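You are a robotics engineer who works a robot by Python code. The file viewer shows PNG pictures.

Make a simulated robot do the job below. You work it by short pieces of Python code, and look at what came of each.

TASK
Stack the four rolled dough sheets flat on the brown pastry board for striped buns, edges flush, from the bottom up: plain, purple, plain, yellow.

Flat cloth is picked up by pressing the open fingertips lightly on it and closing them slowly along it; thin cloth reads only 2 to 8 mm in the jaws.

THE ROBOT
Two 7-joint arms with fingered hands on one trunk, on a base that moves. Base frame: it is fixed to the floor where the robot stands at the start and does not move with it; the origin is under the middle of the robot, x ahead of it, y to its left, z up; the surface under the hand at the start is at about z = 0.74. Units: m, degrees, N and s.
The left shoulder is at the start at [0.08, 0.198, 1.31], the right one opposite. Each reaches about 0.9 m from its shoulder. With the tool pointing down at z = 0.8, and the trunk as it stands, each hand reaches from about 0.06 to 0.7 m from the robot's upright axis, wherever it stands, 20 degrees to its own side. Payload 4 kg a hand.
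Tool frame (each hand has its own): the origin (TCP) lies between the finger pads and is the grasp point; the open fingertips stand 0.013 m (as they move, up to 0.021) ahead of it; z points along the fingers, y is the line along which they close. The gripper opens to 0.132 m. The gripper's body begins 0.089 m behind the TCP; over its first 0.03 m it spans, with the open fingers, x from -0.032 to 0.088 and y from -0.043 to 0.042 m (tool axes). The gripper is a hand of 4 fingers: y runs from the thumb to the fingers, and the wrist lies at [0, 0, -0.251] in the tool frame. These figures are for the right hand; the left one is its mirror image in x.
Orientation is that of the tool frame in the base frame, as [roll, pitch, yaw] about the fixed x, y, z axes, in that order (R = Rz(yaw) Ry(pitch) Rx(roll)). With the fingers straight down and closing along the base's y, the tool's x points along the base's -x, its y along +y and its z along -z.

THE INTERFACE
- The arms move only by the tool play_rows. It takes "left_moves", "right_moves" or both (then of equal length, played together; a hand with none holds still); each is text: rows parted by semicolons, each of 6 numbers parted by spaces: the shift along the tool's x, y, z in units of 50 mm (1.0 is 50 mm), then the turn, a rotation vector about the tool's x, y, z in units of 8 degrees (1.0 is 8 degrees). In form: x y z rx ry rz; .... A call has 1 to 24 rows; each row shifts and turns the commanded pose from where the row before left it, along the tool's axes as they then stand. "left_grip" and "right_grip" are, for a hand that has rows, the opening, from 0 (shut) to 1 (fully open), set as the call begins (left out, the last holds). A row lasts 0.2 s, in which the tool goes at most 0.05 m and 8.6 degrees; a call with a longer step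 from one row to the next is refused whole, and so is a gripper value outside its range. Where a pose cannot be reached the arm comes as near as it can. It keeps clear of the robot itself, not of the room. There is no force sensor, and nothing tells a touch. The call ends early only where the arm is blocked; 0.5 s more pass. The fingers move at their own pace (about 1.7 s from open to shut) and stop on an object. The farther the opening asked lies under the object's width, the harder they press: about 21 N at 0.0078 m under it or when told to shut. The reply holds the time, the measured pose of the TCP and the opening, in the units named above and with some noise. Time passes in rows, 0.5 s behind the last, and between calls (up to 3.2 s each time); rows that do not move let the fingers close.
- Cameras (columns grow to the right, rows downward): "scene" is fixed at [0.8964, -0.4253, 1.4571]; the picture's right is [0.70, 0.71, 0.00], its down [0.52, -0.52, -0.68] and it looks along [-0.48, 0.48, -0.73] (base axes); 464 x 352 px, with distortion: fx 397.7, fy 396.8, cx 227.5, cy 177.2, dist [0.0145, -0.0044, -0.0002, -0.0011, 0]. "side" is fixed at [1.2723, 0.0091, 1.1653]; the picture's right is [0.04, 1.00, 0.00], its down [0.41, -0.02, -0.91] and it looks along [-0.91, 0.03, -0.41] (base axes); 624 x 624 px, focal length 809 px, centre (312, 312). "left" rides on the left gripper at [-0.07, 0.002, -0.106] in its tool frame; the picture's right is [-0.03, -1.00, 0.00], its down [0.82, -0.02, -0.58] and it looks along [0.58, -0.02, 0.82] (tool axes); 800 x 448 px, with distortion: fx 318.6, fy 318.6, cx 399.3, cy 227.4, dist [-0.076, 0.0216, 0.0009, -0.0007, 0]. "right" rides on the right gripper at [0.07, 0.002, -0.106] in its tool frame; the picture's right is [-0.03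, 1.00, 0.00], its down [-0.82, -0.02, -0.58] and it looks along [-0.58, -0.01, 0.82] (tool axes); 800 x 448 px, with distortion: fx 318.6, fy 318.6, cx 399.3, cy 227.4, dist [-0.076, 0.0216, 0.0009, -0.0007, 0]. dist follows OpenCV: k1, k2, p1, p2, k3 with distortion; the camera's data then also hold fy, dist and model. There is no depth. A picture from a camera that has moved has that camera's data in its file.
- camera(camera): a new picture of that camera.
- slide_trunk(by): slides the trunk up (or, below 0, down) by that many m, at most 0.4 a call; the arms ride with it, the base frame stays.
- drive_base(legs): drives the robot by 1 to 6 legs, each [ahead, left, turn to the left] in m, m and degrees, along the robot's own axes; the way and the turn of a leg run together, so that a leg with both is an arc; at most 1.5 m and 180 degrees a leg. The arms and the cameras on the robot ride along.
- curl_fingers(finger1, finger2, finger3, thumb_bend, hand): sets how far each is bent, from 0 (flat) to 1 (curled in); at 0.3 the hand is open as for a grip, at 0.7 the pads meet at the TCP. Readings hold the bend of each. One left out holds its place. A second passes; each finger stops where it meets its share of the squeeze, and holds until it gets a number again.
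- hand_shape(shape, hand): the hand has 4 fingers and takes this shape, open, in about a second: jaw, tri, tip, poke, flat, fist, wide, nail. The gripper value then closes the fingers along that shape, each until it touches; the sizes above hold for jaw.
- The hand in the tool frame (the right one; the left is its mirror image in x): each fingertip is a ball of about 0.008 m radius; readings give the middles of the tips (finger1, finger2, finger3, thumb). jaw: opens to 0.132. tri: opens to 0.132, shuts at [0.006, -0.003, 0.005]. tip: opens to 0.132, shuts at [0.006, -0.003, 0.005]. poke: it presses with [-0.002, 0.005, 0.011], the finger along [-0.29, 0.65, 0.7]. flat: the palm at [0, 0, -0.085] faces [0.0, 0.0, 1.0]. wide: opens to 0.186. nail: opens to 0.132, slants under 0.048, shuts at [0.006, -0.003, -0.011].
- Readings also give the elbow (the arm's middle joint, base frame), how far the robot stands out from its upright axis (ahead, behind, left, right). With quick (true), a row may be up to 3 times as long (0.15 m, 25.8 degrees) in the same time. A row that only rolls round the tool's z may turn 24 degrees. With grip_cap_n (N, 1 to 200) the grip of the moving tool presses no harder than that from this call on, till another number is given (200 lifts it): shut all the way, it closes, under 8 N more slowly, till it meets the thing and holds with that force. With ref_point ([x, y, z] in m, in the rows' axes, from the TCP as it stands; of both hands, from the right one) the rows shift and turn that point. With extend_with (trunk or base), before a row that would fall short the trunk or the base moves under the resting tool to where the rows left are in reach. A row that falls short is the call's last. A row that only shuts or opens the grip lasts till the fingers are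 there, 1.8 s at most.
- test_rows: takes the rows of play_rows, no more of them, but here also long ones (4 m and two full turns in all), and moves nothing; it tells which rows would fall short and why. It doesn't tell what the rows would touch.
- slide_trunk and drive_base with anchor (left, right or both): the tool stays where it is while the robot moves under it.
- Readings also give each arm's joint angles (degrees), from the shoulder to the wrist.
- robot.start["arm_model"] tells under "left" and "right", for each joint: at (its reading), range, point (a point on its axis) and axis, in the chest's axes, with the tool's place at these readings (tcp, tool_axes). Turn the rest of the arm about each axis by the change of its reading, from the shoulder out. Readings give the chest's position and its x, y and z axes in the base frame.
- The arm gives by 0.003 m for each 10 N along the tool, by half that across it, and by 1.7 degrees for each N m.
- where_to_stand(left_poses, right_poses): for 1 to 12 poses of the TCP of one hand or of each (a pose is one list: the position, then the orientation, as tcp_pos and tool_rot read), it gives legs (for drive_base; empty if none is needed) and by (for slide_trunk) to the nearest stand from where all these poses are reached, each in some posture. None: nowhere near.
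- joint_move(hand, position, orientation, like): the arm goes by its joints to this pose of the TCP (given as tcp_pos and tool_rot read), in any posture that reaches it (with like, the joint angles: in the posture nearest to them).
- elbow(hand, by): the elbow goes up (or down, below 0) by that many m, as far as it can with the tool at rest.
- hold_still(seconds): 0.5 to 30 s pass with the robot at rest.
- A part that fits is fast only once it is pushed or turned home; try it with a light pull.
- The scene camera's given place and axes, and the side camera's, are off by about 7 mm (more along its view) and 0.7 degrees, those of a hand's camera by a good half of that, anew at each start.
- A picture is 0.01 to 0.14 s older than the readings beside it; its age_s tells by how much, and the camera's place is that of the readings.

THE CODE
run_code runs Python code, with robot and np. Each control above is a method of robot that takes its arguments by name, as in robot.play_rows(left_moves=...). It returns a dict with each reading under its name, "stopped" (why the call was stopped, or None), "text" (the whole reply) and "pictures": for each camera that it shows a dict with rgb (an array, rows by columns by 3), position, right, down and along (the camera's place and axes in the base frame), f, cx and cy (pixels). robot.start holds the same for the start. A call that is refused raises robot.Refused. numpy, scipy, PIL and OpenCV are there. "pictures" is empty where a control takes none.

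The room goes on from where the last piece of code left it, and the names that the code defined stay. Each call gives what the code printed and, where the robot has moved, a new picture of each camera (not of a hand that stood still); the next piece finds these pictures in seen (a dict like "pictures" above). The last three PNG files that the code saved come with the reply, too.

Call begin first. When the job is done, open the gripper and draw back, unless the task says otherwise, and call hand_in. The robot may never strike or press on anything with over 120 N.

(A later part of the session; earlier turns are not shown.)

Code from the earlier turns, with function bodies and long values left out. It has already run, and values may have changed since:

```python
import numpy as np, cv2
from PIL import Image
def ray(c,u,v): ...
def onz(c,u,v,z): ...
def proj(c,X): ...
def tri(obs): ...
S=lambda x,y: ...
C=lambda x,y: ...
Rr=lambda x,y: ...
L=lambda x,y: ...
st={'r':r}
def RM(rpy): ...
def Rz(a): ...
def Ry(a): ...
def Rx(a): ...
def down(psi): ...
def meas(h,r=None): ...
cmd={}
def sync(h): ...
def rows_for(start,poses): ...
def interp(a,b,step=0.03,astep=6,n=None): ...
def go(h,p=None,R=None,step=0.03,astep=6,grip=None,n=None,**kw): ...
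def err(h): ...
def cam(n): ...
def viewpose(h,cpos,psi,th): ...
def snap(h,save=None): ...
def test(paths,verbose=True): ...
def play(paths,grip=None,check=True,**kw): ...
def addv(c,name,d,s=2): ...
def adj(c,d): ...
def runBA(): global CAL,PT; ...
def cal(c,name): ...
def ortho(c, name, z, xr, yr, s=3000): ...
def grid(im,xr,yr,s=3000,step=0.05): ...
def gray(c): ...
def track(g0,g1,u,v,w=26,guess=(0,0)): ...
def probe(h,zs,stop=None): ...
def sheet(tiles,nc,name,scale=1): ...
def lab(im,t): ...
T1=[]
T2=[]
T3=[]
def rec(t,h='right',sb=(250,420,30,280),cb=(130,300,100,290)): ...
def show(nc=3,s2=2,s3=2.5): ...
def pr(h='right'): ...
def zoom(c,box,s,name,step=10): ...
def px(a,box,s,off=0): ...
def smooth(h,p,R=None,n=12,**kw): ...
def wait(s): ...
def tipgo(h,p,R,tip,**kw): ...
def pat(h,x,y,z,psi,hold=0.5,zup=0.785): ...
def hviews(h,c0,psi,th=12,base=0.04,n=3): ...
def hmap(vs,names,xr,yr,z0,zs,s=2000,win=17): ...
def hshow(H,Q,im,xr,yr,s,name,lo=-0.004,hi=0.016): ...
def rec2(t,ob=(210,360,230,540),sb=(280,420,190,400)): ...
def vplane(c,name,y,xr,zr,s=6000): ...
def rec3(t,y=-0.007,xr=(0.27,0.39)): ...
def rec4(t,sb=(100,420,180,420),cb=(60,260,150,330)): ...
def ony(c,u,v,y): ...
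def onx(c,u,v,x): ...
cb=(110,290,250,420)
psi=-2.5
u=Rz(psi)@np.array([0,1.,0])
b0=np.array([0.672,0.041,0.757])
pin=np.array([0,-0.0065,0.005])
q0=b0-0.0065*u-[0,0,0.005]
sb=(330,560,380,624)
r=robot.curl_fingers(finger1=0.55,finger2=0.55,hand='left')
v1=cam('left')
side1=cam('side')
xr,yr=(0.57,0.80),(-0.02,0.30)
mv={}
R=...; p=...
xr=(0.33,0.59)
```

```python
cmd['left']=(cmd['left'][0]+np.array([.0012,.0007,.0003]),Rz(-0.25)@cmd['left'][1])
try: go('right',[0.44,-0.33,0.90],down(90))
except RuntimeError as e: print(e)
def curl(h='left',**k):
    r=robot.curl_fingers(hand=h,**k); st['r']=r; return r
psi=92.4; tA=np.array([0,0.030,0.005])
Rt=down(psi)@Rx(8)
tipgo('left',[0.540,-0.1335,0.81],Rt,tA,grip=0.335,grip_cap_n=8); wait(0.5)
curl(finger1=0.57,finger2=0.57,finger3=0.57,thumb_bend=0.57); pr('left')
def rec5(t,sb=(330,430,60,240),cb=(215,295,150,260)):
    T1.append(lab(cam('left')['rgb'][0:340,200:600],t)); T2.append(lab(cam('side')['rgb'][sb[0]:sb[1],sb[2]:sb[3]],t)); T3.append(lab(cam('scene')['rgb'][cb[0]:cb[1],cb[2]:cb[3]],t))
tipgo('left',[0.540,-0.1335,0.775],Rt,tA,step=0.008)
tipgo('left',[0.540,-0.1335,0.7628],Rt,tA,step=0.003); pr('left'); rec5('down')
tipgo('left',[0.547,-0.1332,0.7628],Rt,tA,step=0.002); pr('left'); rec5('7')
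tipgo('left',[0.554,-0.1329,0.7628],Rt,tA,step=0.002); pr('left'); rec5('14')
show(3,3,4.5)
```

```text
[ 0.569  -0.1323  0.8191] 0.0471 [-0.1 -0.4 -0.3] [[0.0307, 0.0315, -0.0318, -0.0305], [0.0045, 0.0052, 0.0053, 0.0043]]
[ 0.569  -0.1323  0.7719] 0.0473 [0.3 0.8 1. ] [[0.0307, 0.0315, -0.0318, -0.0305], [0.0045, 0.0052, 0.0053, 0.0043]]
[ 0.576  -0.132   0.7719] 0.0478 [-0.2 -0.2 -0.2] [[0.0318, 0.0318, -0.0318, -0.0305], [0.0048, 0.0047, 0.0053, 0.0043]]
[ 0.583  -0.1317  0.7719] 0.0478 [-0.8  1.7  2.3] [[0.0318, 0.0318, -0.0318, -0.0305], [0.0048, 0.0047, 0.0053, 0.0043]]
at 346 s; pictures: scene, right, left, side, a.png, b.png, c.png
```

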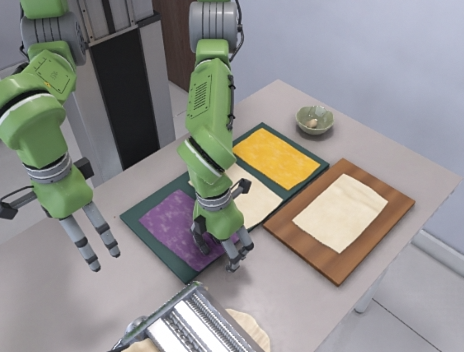

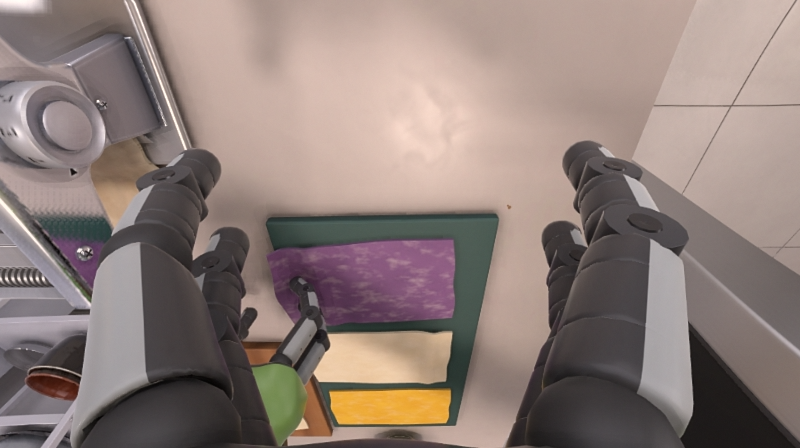

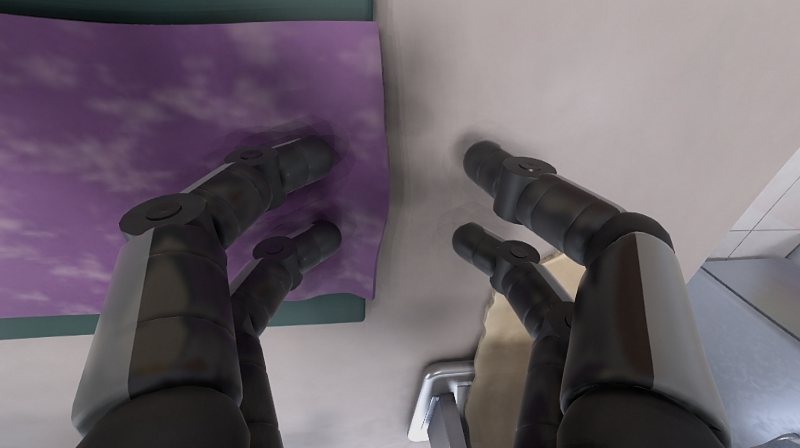

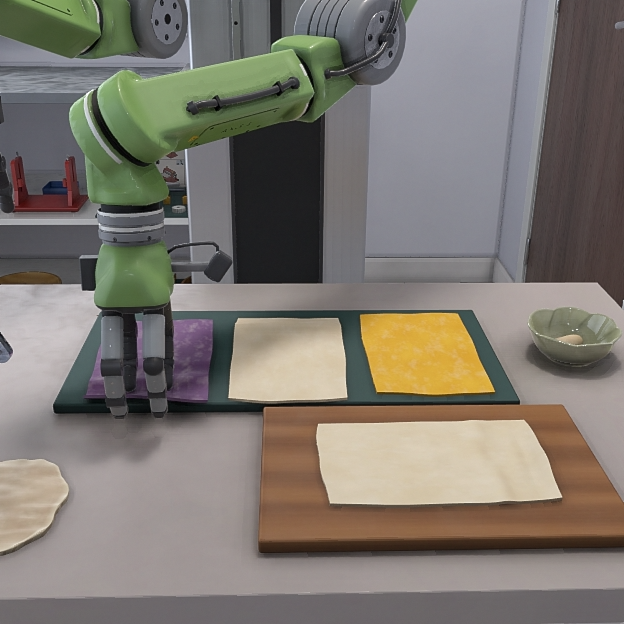

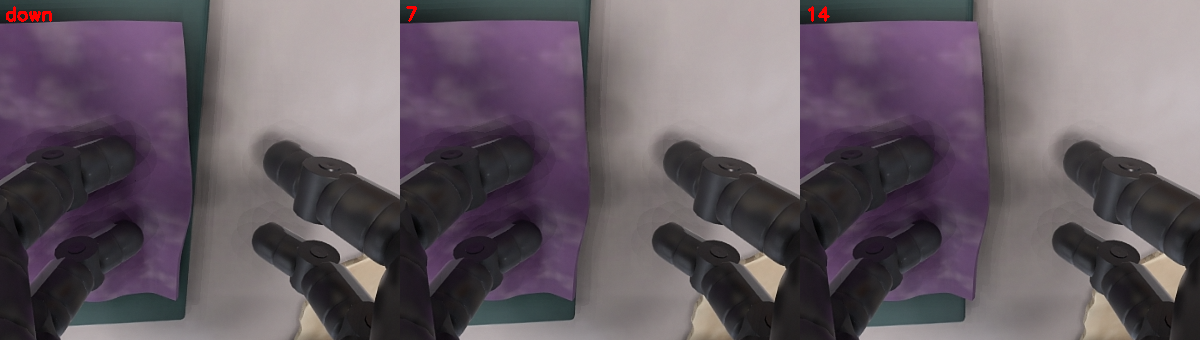

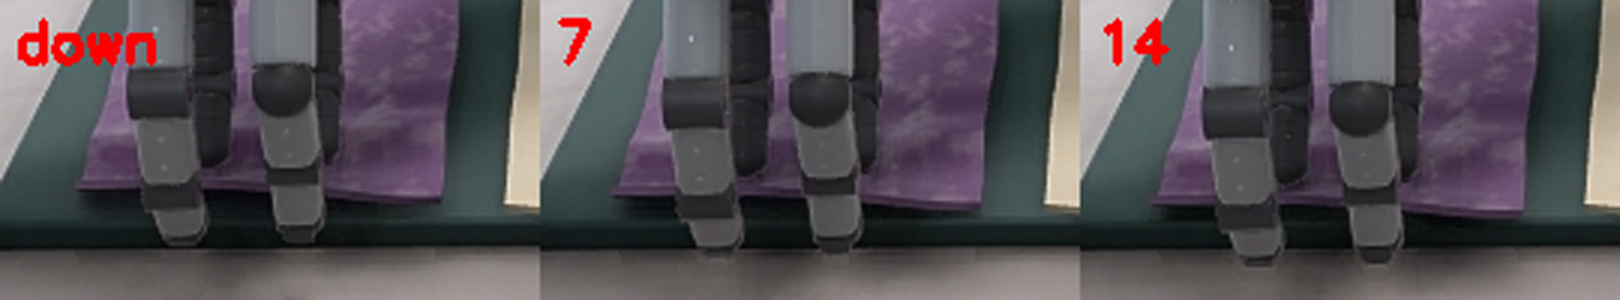

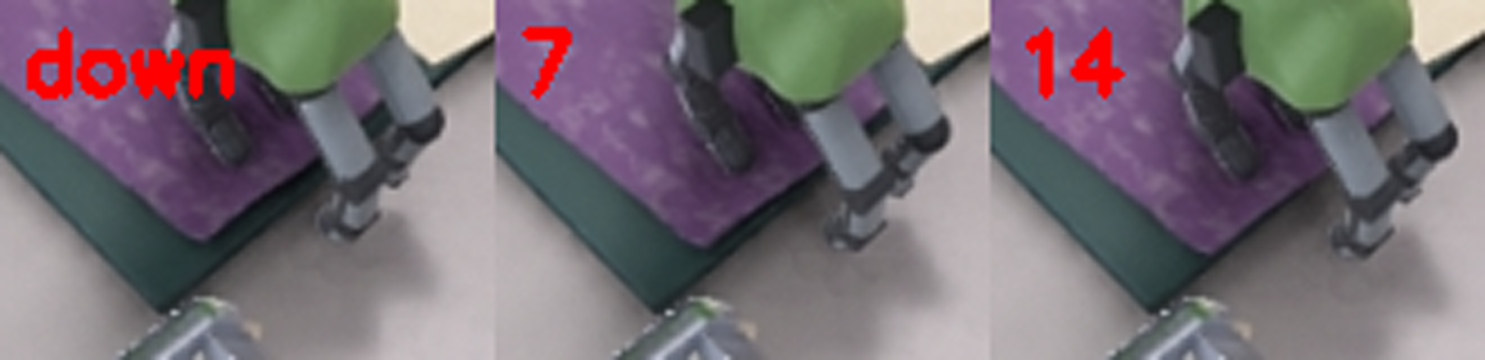

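```python
tipgo('left',[0.557,-0.1328,0.7628],Rt,tA,step=0.0015)
tipgo('left',[0.557,-0.1328,0.785],Rt,tA,step=0.006)
curl(finger1=0.622,finger2=0.622,finger3=0.615,thumb_bend=0.615); pr('left')
tB=np.array([0,0.021,0.005]); Rt=down(psi)@Rx(-12)
tipgo('left',[0.553,-0.133,0.785],Rt,tB,astep=5); pr('left'); rec5('hover')
tipgo('left',[0.553,-0.133,0.7628],Rt,tB,step=0.003); pr('left'); rec5('down')
show(2,4,5)
def tips(h='left'):
    p,R=meas(h); return np.array([p+R@np.array(t) for t in st['r'][h+'_fingertips']]).round(4)
print(tips())
for v in [396,398,400,402]: print(v,onx(cal(side1,'side'),143,v,0.581))
```

```text
[ 0.586  -0.1316  0.7941] 0.0302 [0.6 1.3 0.6] [[0.0216, 0.0216, -0.0227, -0.0226], [0.0044, 0.0055, 0.0044, 0.0052]]
[ 0.5746 -0.1321  0.7855] 0.0291 [-1.8  1.4  0.2] [[0.0212, 0.0212, -0.0227, -0.0226], [0.005, 0.0055, 0.0044, 0.0052]]
[ 0.5746 -0.1321  0.7633] 0.029 [0.4 1.3 0.2] [[0.0212, 0.0212, -0.0227, -0.0226], [0.005, 0.0055, 0.0044, 0.0052]]
[[ 0.5524 -0.1143  0.763 ]
 [ 0.554  -0.1499  0.7625]
 [ 0.5971 -0.1476  0.7545]
 [ 0.5951 -0.1116  0.7537]]
396 [ 0.581      -0.13063497  0.76902134]
398 [ 0.581      -0.13080711  0.76676956]
400 [ 0.581      -0.13097965  0.76451261]
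402 [ 0.581      -0.13115258  0.76225046]
at 354 s; pictures: scene, left, side, a.png, b.png, c.png
```

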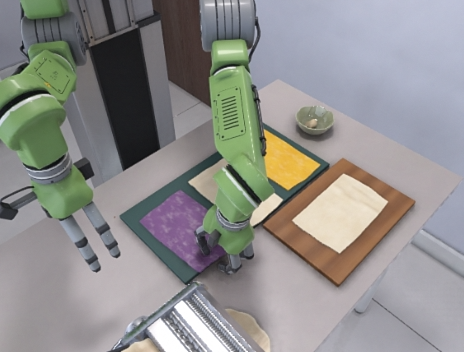

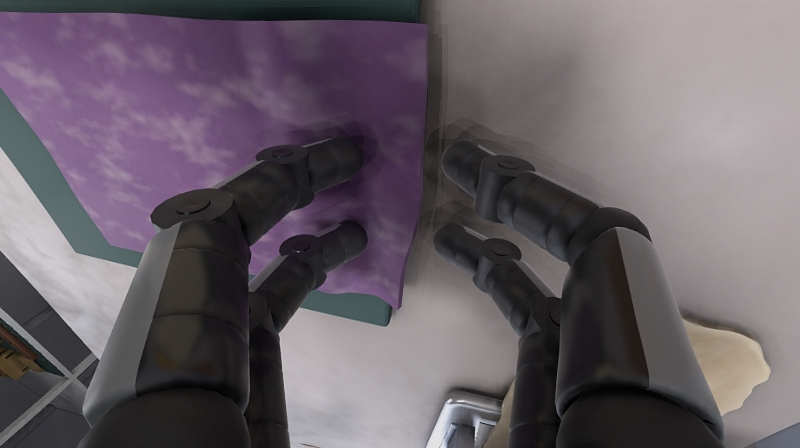

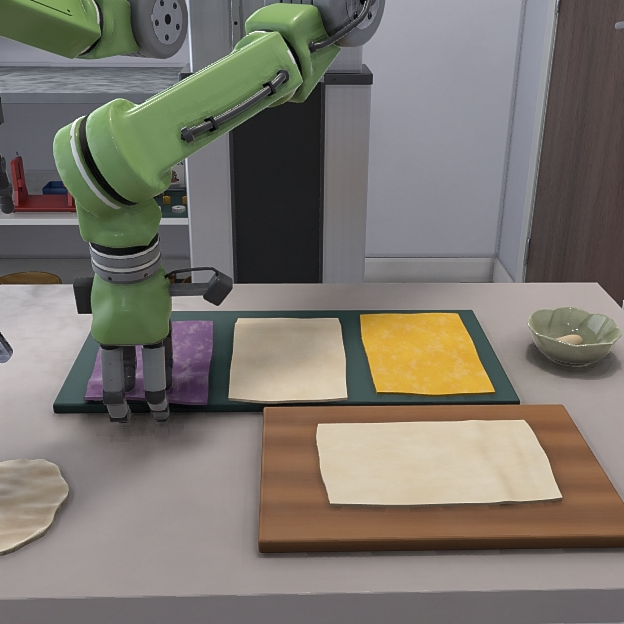

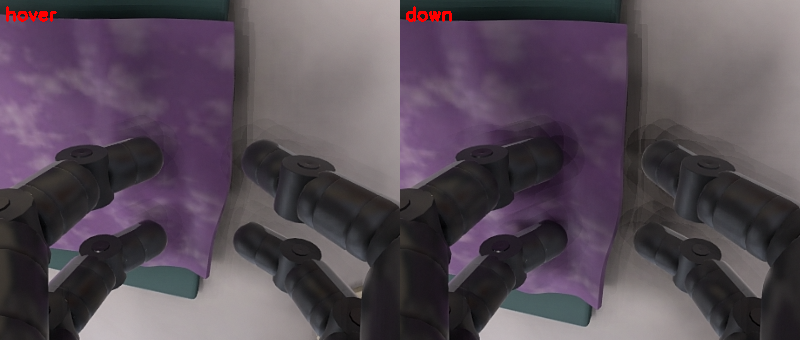

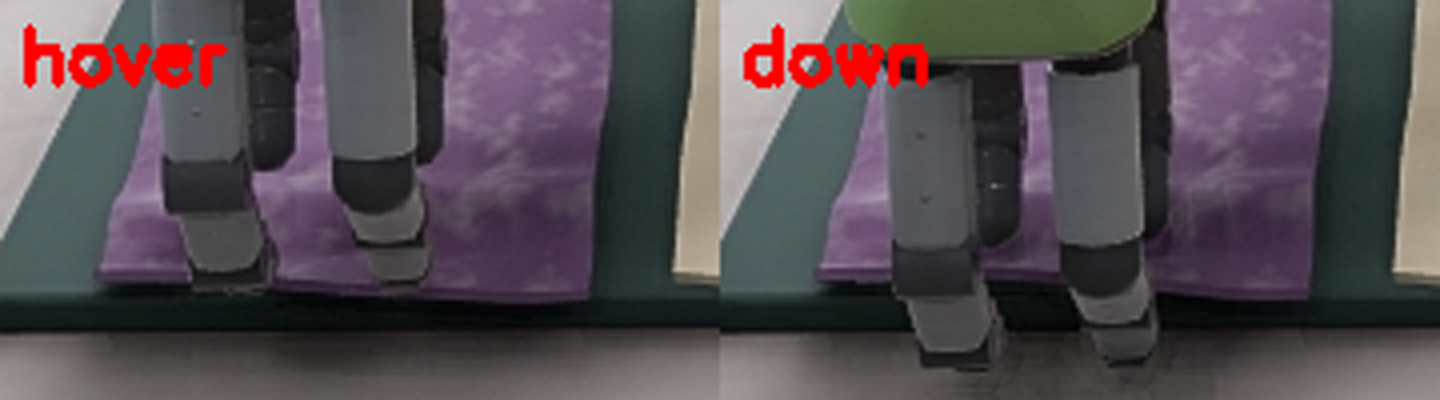

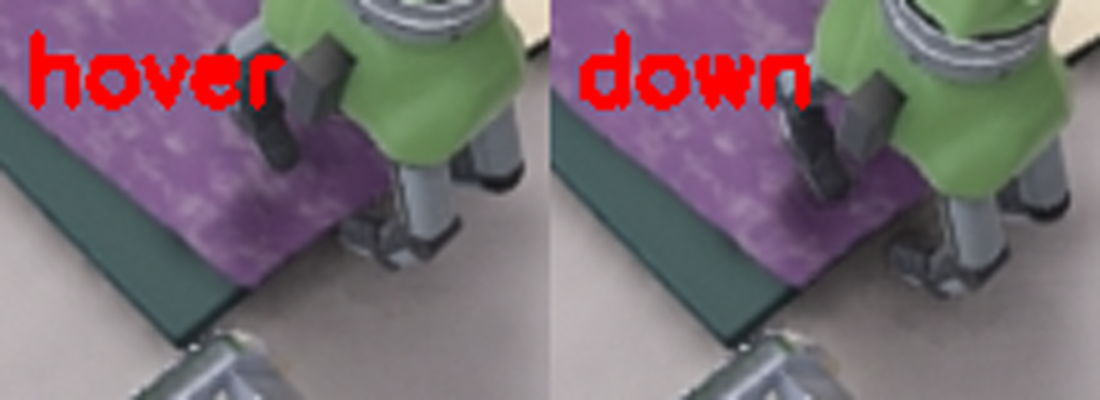

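```python
curl(finger3=0.665,thumb_bend=0.665); pr('left'); rec5('.665')
curl(finger3=0.705,thumb_bend=0.705); pr('left'); rec5('.705')
Rt=down(psi)@Rx(-5); tipgo('left',[0.553,-0.133,0.7634],Rt,tB,n=4,grip_cap_n=7); pr('left'); rec5('tilt')
show(3,3,4.5); print(tips())
```

```text
[ 0.5746 -0.1321  0.7633] 0.0213 [0.3 1.3 0.1] [[0.0212, 0.0212, -0.0163, -0.0146], [0.005, 0.0055, 0.0057, 0.0055]]
[ 0.5746 -0.1321  0.7633] 0.0144 [0.3 1.3 0.1] [[0.0212, 0.0212, -0.0096, -0.0082], [0.005, 0.0055, 0.0054, 0.0059]]
[ 0.5743 -0.1321  0.7666] 0.0143 [ 0.3  0.3 -0.2] [[0.0212, 0.0212, -0.0083, -0.0082], [0.005, 0.0055, 0.0055, 0.0059]]
[[ 0.5522 -0.1153  0.7633]
 [ 0.5539 -0.1509  0.7628]
 [ 0.5832 -0.1491  0.7602]
 [ 0.5814 -0.1131  0.7598]]
at 357 s; pictures: scene, left, side, a.png, b.png, c.png
```

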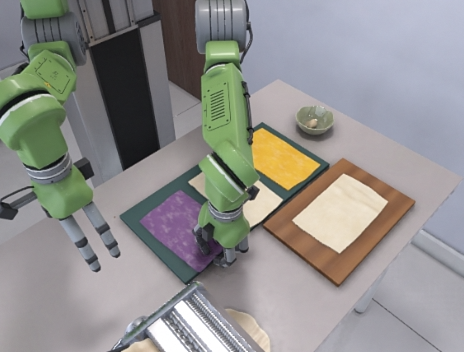

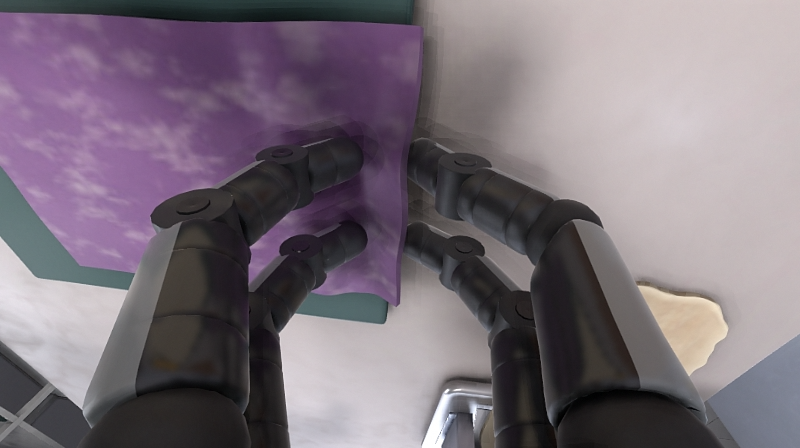

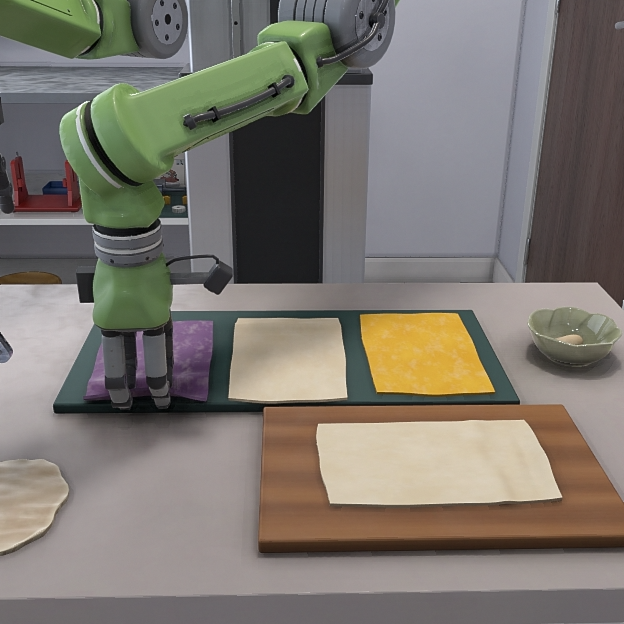

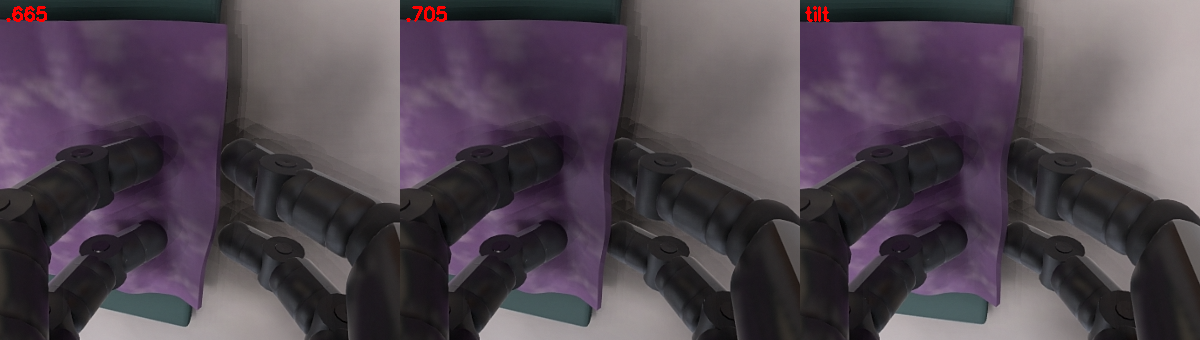

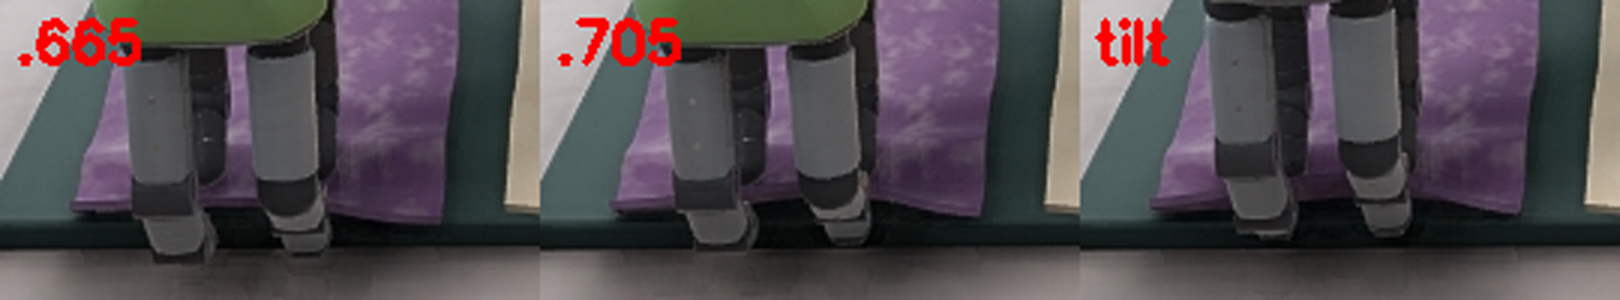

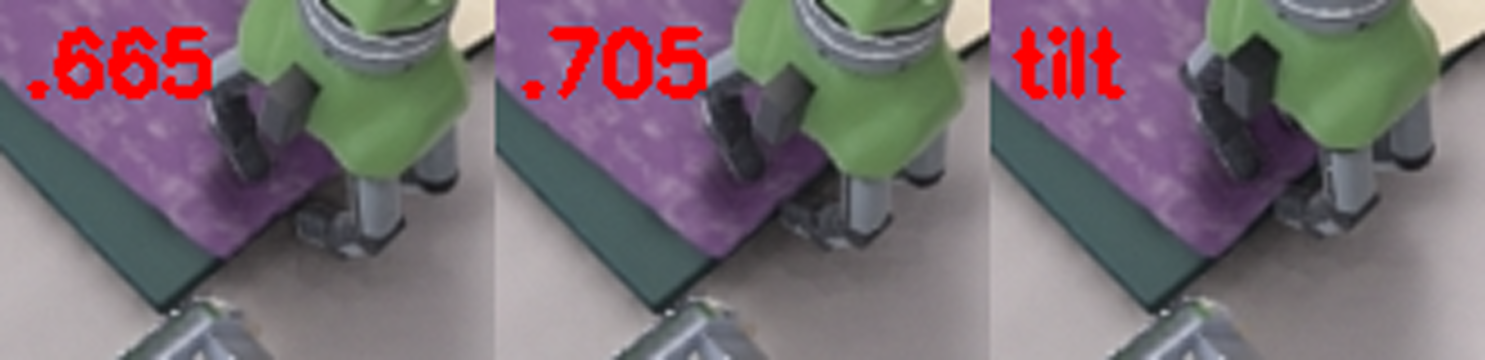

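```python
curl(finger1=0.645,finger2=0.645); pr('left'); rec5('in')
r=go('left',cmd['left'][0]+[0,0,0.0008],n=7,grip=0,grip_cap_n=7); pr('left'); rec5('shut')
go('left',cmd['left'][0]+[-0.001,0,0.015],step=0.003); pr('left'); rec5('up')
show(3,3,4.5); print(tips())
```

```text
[ 0.5743 -0.1321  0.7666] 0.0109 [ 0.3  0.2 -0.2] [[0.0183, 0.0178, -0.0083, -0.0082], [0.0053, 0.0046, 0.0055, 0.0059]]
[ 0.5743 -0.1321  0.7674] 0.0 [-0.4  1.   0.9] [[0.0143, 0.0142, -0.0028, -0.0033], [0.0064, 0.0063, 0.0057, 0.0067]]
[ 0.5733 -0.1321  0.7824] 0.0 [-0.3  1.5  1. ] [[0.0143, 0.0142, -0.0028, -0.0033], [0.0064, 0.0063, 0.0057, 0.0067]]
[[ 0.5574 -0.1138  0.7784]
 [ 0.5591 -0.1492  0.7784]
 [ 0.5761 -0.1492  0.7774]
 [ 0.5748 -0.113   0.7765]]
at 361 s; pictures: scene, left, side, a.png, b.png, c.png
```

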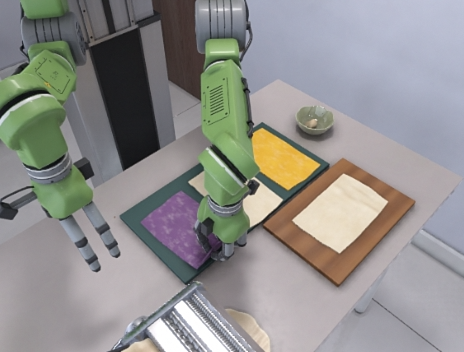

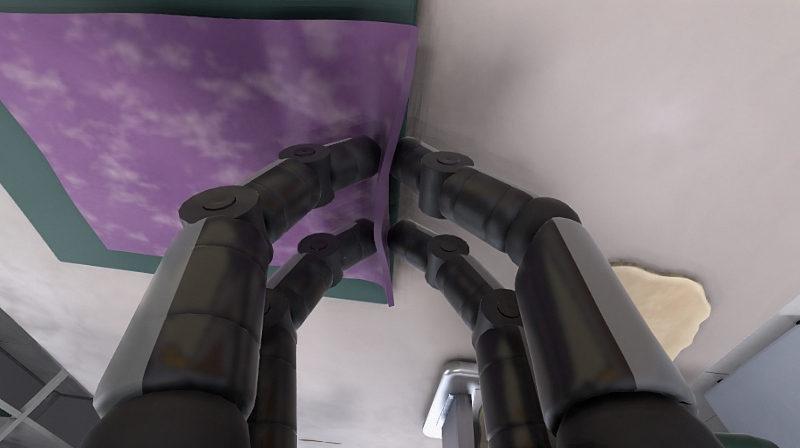

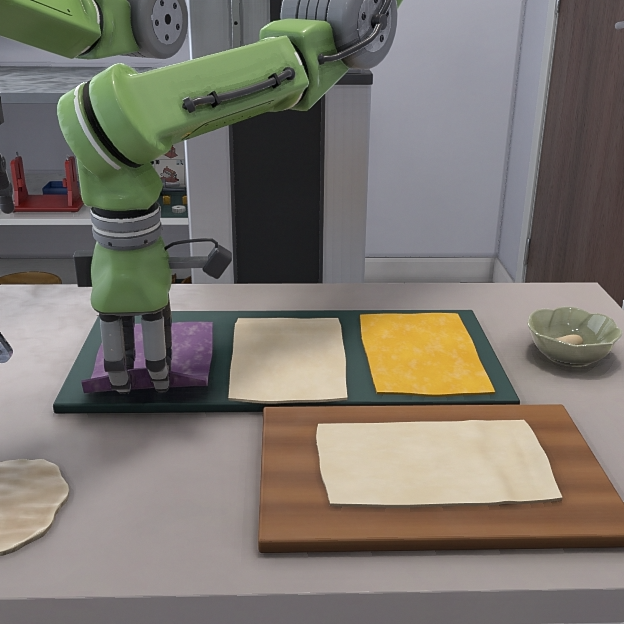

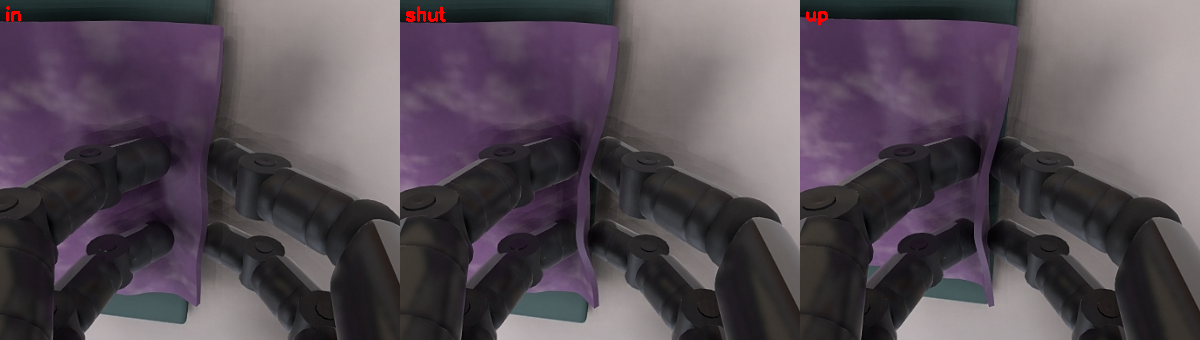

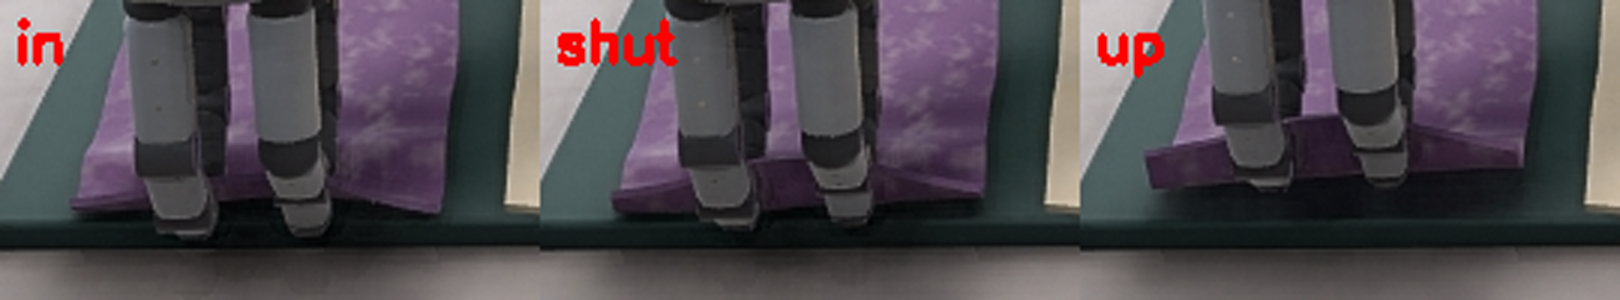

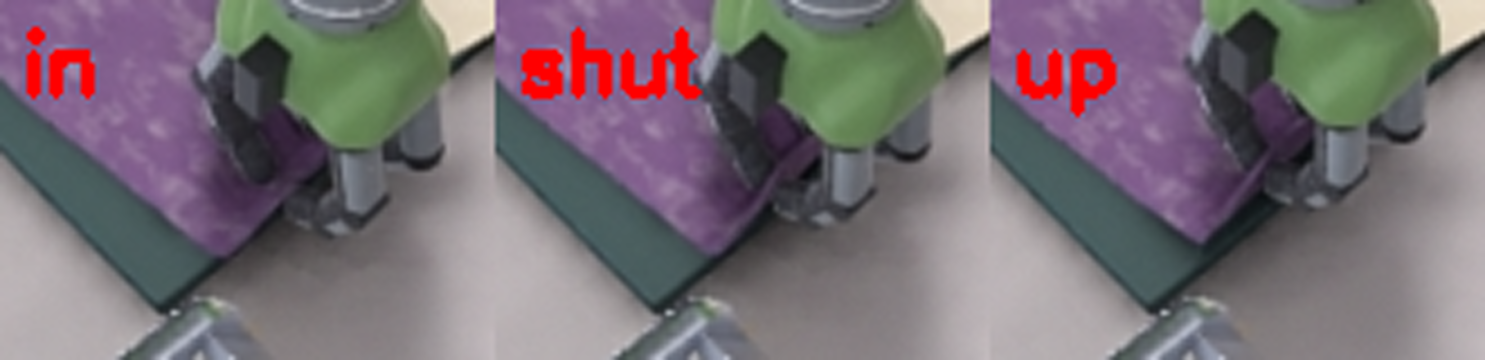

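```python
sb=(150,420,30,270); cb=(100,300,120,280)
go('left',[0.545,-0.133,0.815],down(psi),step=0.006); pr('left'); rec4(1,sb,cb)
go('left',[0.505,-0.135,0.865],step=0.008); pr('left'); rec4(2,sb,cb)
show(2,2,2.5)
print(test({'left':interp(cmd['left'],([0.47,-0.135,0.975],down(psi)))})[0])
```

```text
[ 0.545 -0.133  0.815] 0.0 [-1.3  0.8  1.2] [[0.0143, 0.0142, -0.0028, -0.0033], [0.0064, 0.0063, 0.0057, 0.0067]]
[ 0.505 -0.135  0.865] 0.0 [-2.4  1.2  0.6] [[0.0143, 0.0142, -0.0028, -0.0033], [0.0064, 0.0063, 0.0057, 0.0067]]
True
at 366 s; pictures: scene, left, side, a.png, b.png, c.png
```

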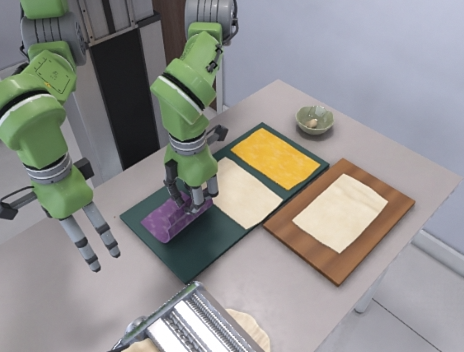

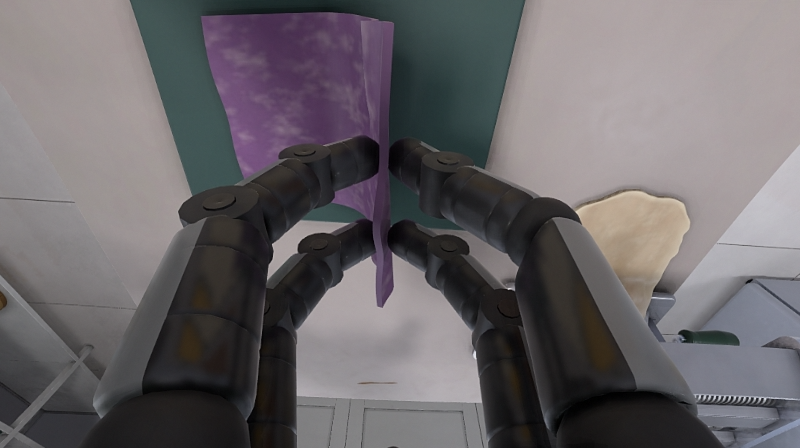

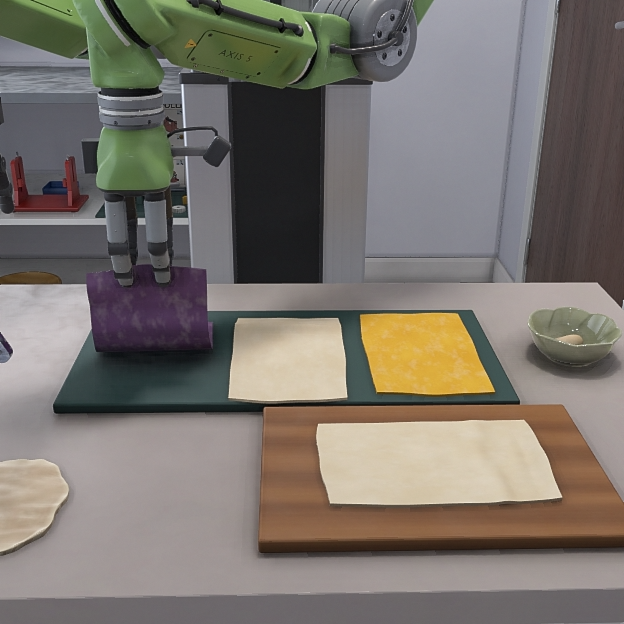

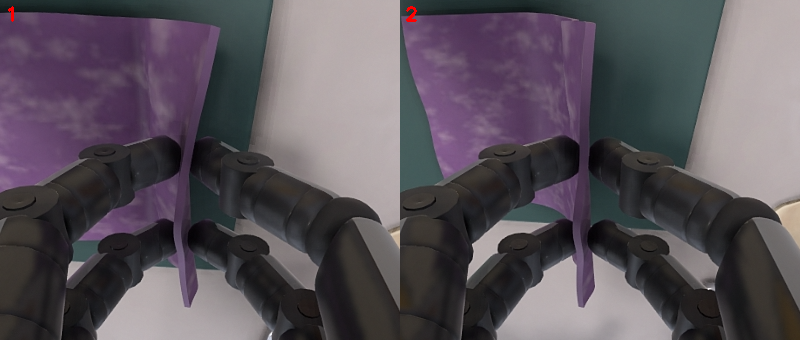

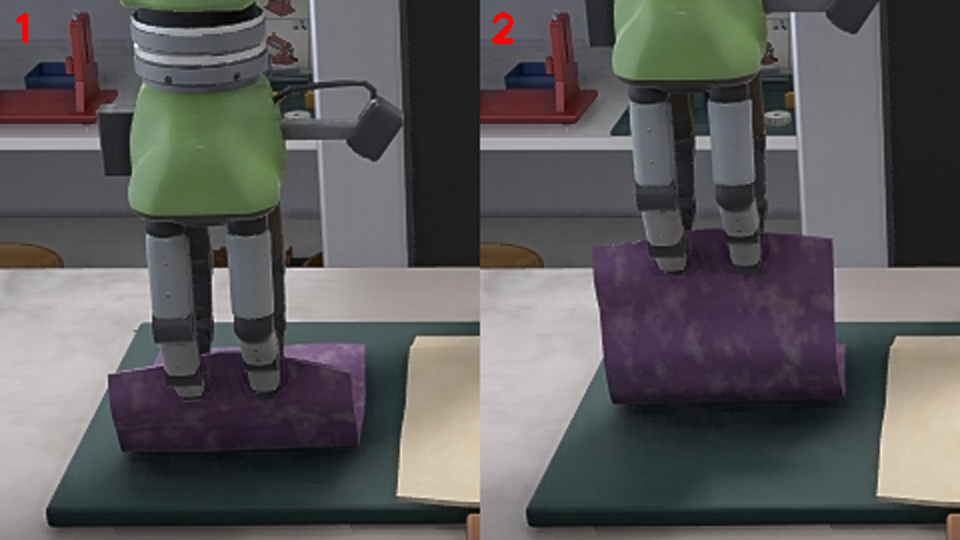

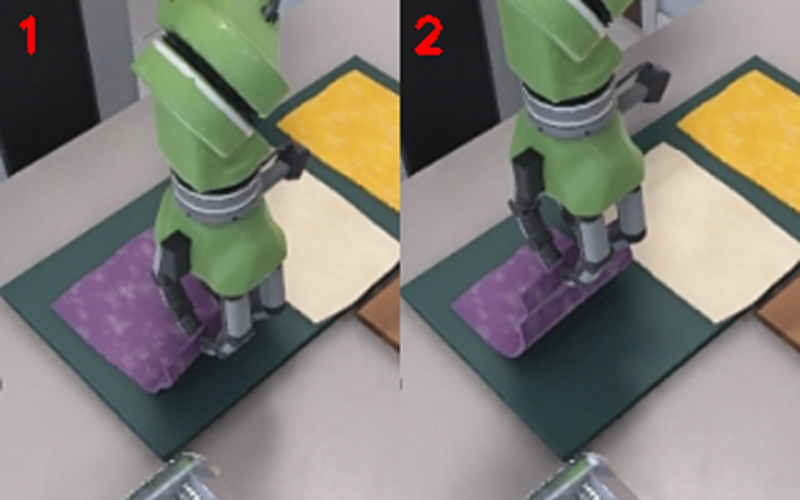

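```python
go('left',[0.465,-0.136,0.915],step=0.008); go('left',[0.455,-0.136,0.95],step=0.006); smooth('left',[0.455,-0.136,0.975],n=8); pr('left')
smooth('left',[0.681,0.044,0.975],down(180),n=24)
go('right',[0.47,-0.14,0.90],down(90),step=0.04); go('right',[0.62,-0.08,0.88],step=0.04)
OB=viewpose('right',[0.68,-0.15,0.90],90,-15)
go('right',*OB); wait(2); pr('left'); print(err('left'),err('right'))
sd=cam('side');hc=cam('right')
a=zoom(sd,(270,380,380,520),6,None,10); b=zoom(hc,(270,160,540,300),6,None)
Image.fromarray(np.hstack([a,b])).save('a.png')
```

```text
[ 0.455 -0.136  0.975] 0.0 [-1.1  0.2  1.2] [[0.0143, 0.0142, -0.0028, -0.0033], [0.0064, 0.0063, 0.0057, 0.0067]]
[0.681 0.044 0.975] 0.0 [0.6 2.8 2.5] [[0.0143, 0.0142, -0.0028, -0.0023], [0.0064, 0.0063, 0.0057, 0.0062]]
(array([0.6, 2.8, 2.5]), array([0.2, 0.1, 0.4])) (array([-0.8,  0.6, -0.4]), array([ 0.2, -0. , -0.3]))
at 385 s; pictures: scene, right, left, side
```

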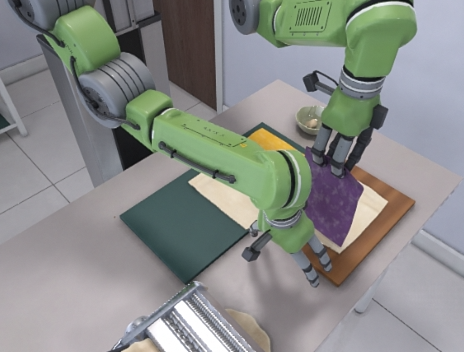

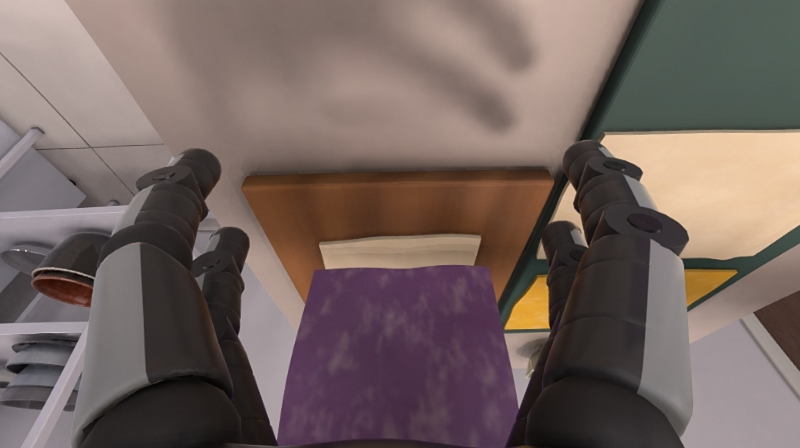

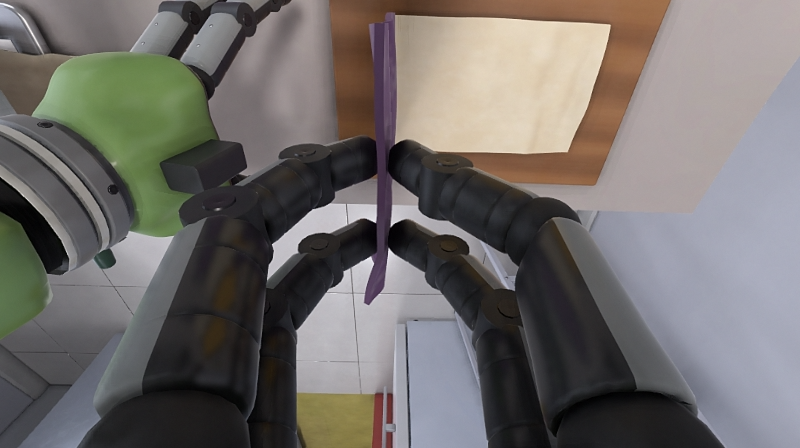

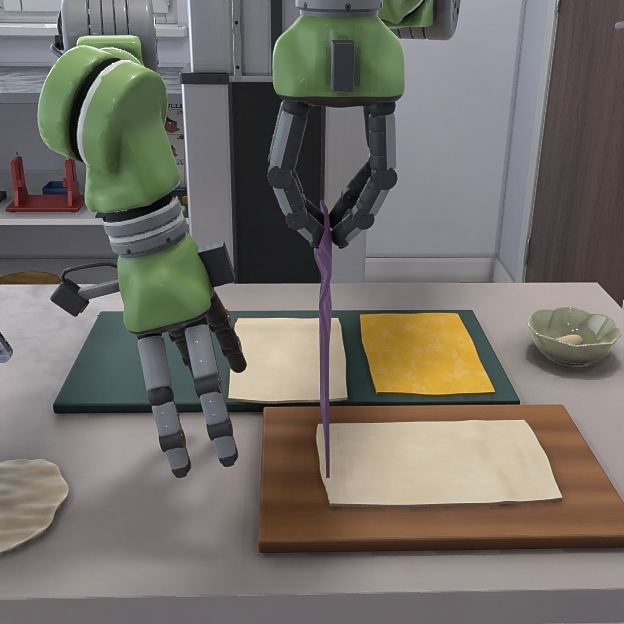

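```python
sd=cam('side');hc=cam('right')
zoom(sd,(290,400,370,515),8,'a.png',10); zoom(hc,(290,220,520,330),7,'b.png')
```

```text
at 385 s; pictures: a.png, b.png
```

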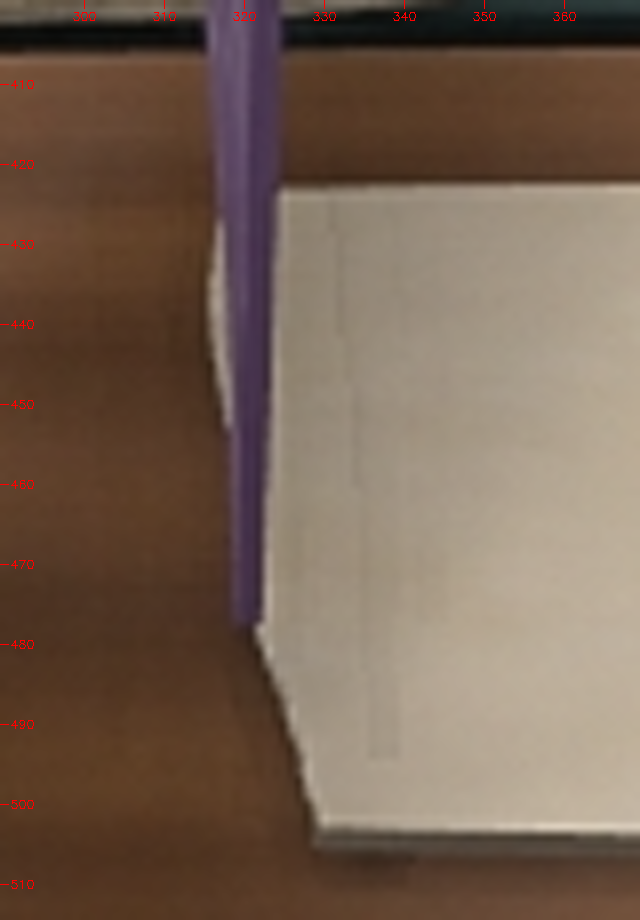

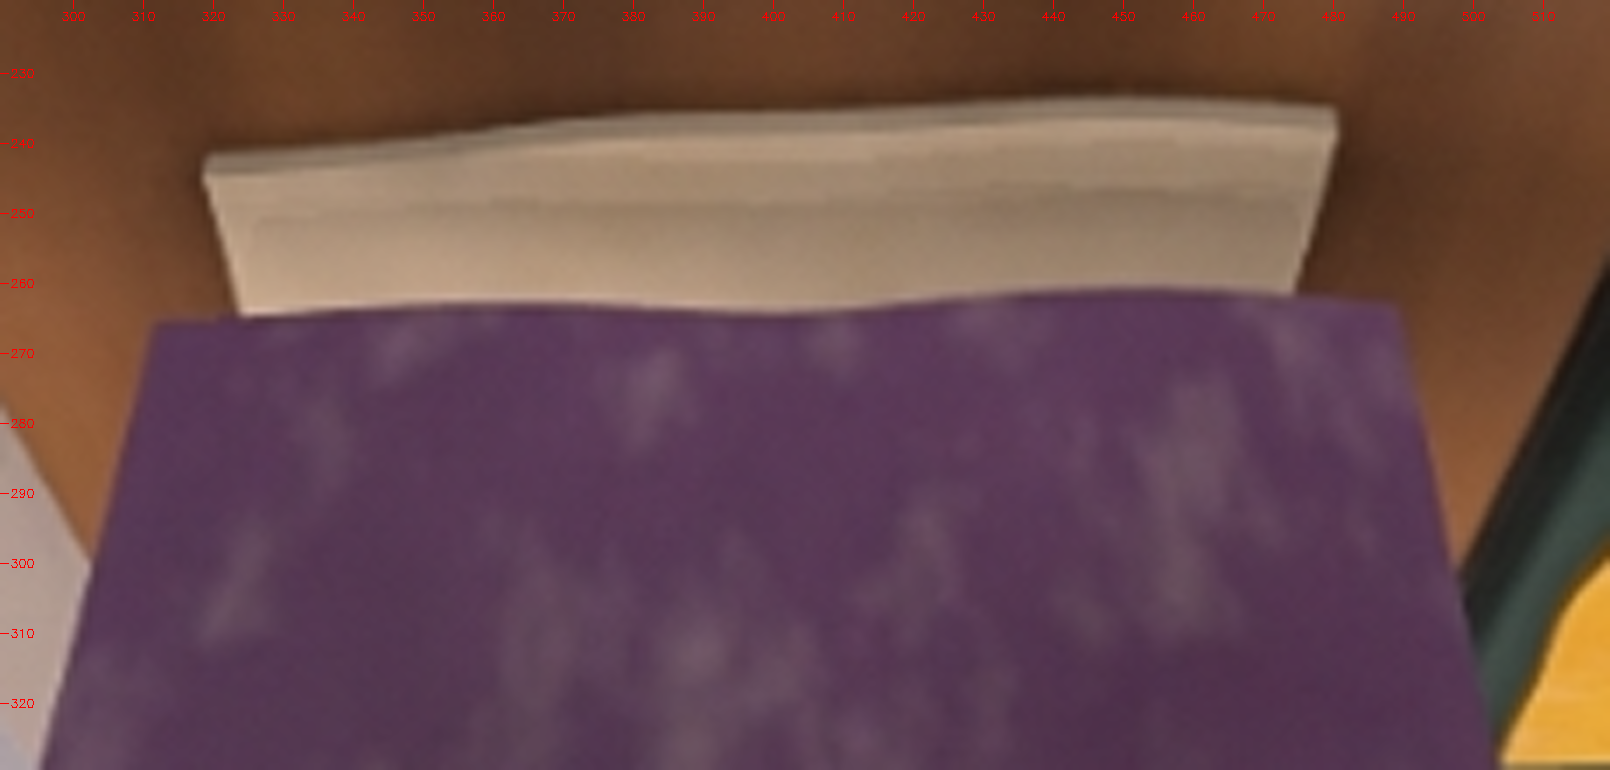

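```python
def purp(im):
    im=im.astype(np.float32); return (im[...,2]-im[...,1])
def botu(row=470):
    m=np.clip(purp(cam('side')['rgb'])[row-2:row+3,300:345].mean(0)-2,0,None); return 300+(m*np.arange(45)).sum()/m.sum()
wait(8)
us=[]
for i in range(6): wait(0.5+0.03*i); us.append(round(botu(),2))
print(us)
sd=cam('side');hc=cam('right')
zoom(sd,(290,400,370,515),8,'a.png',10); zoom(hc,(290,220,520,330),7,'b.png')
```

```text
[np.float64(324.14), np.float64(324.59), np.float64(323.98), np.float64(323.43), np.float64(323.35), np.float64(323.3)]
at 397 s; pictures: scene, side, a.png, b.png
```

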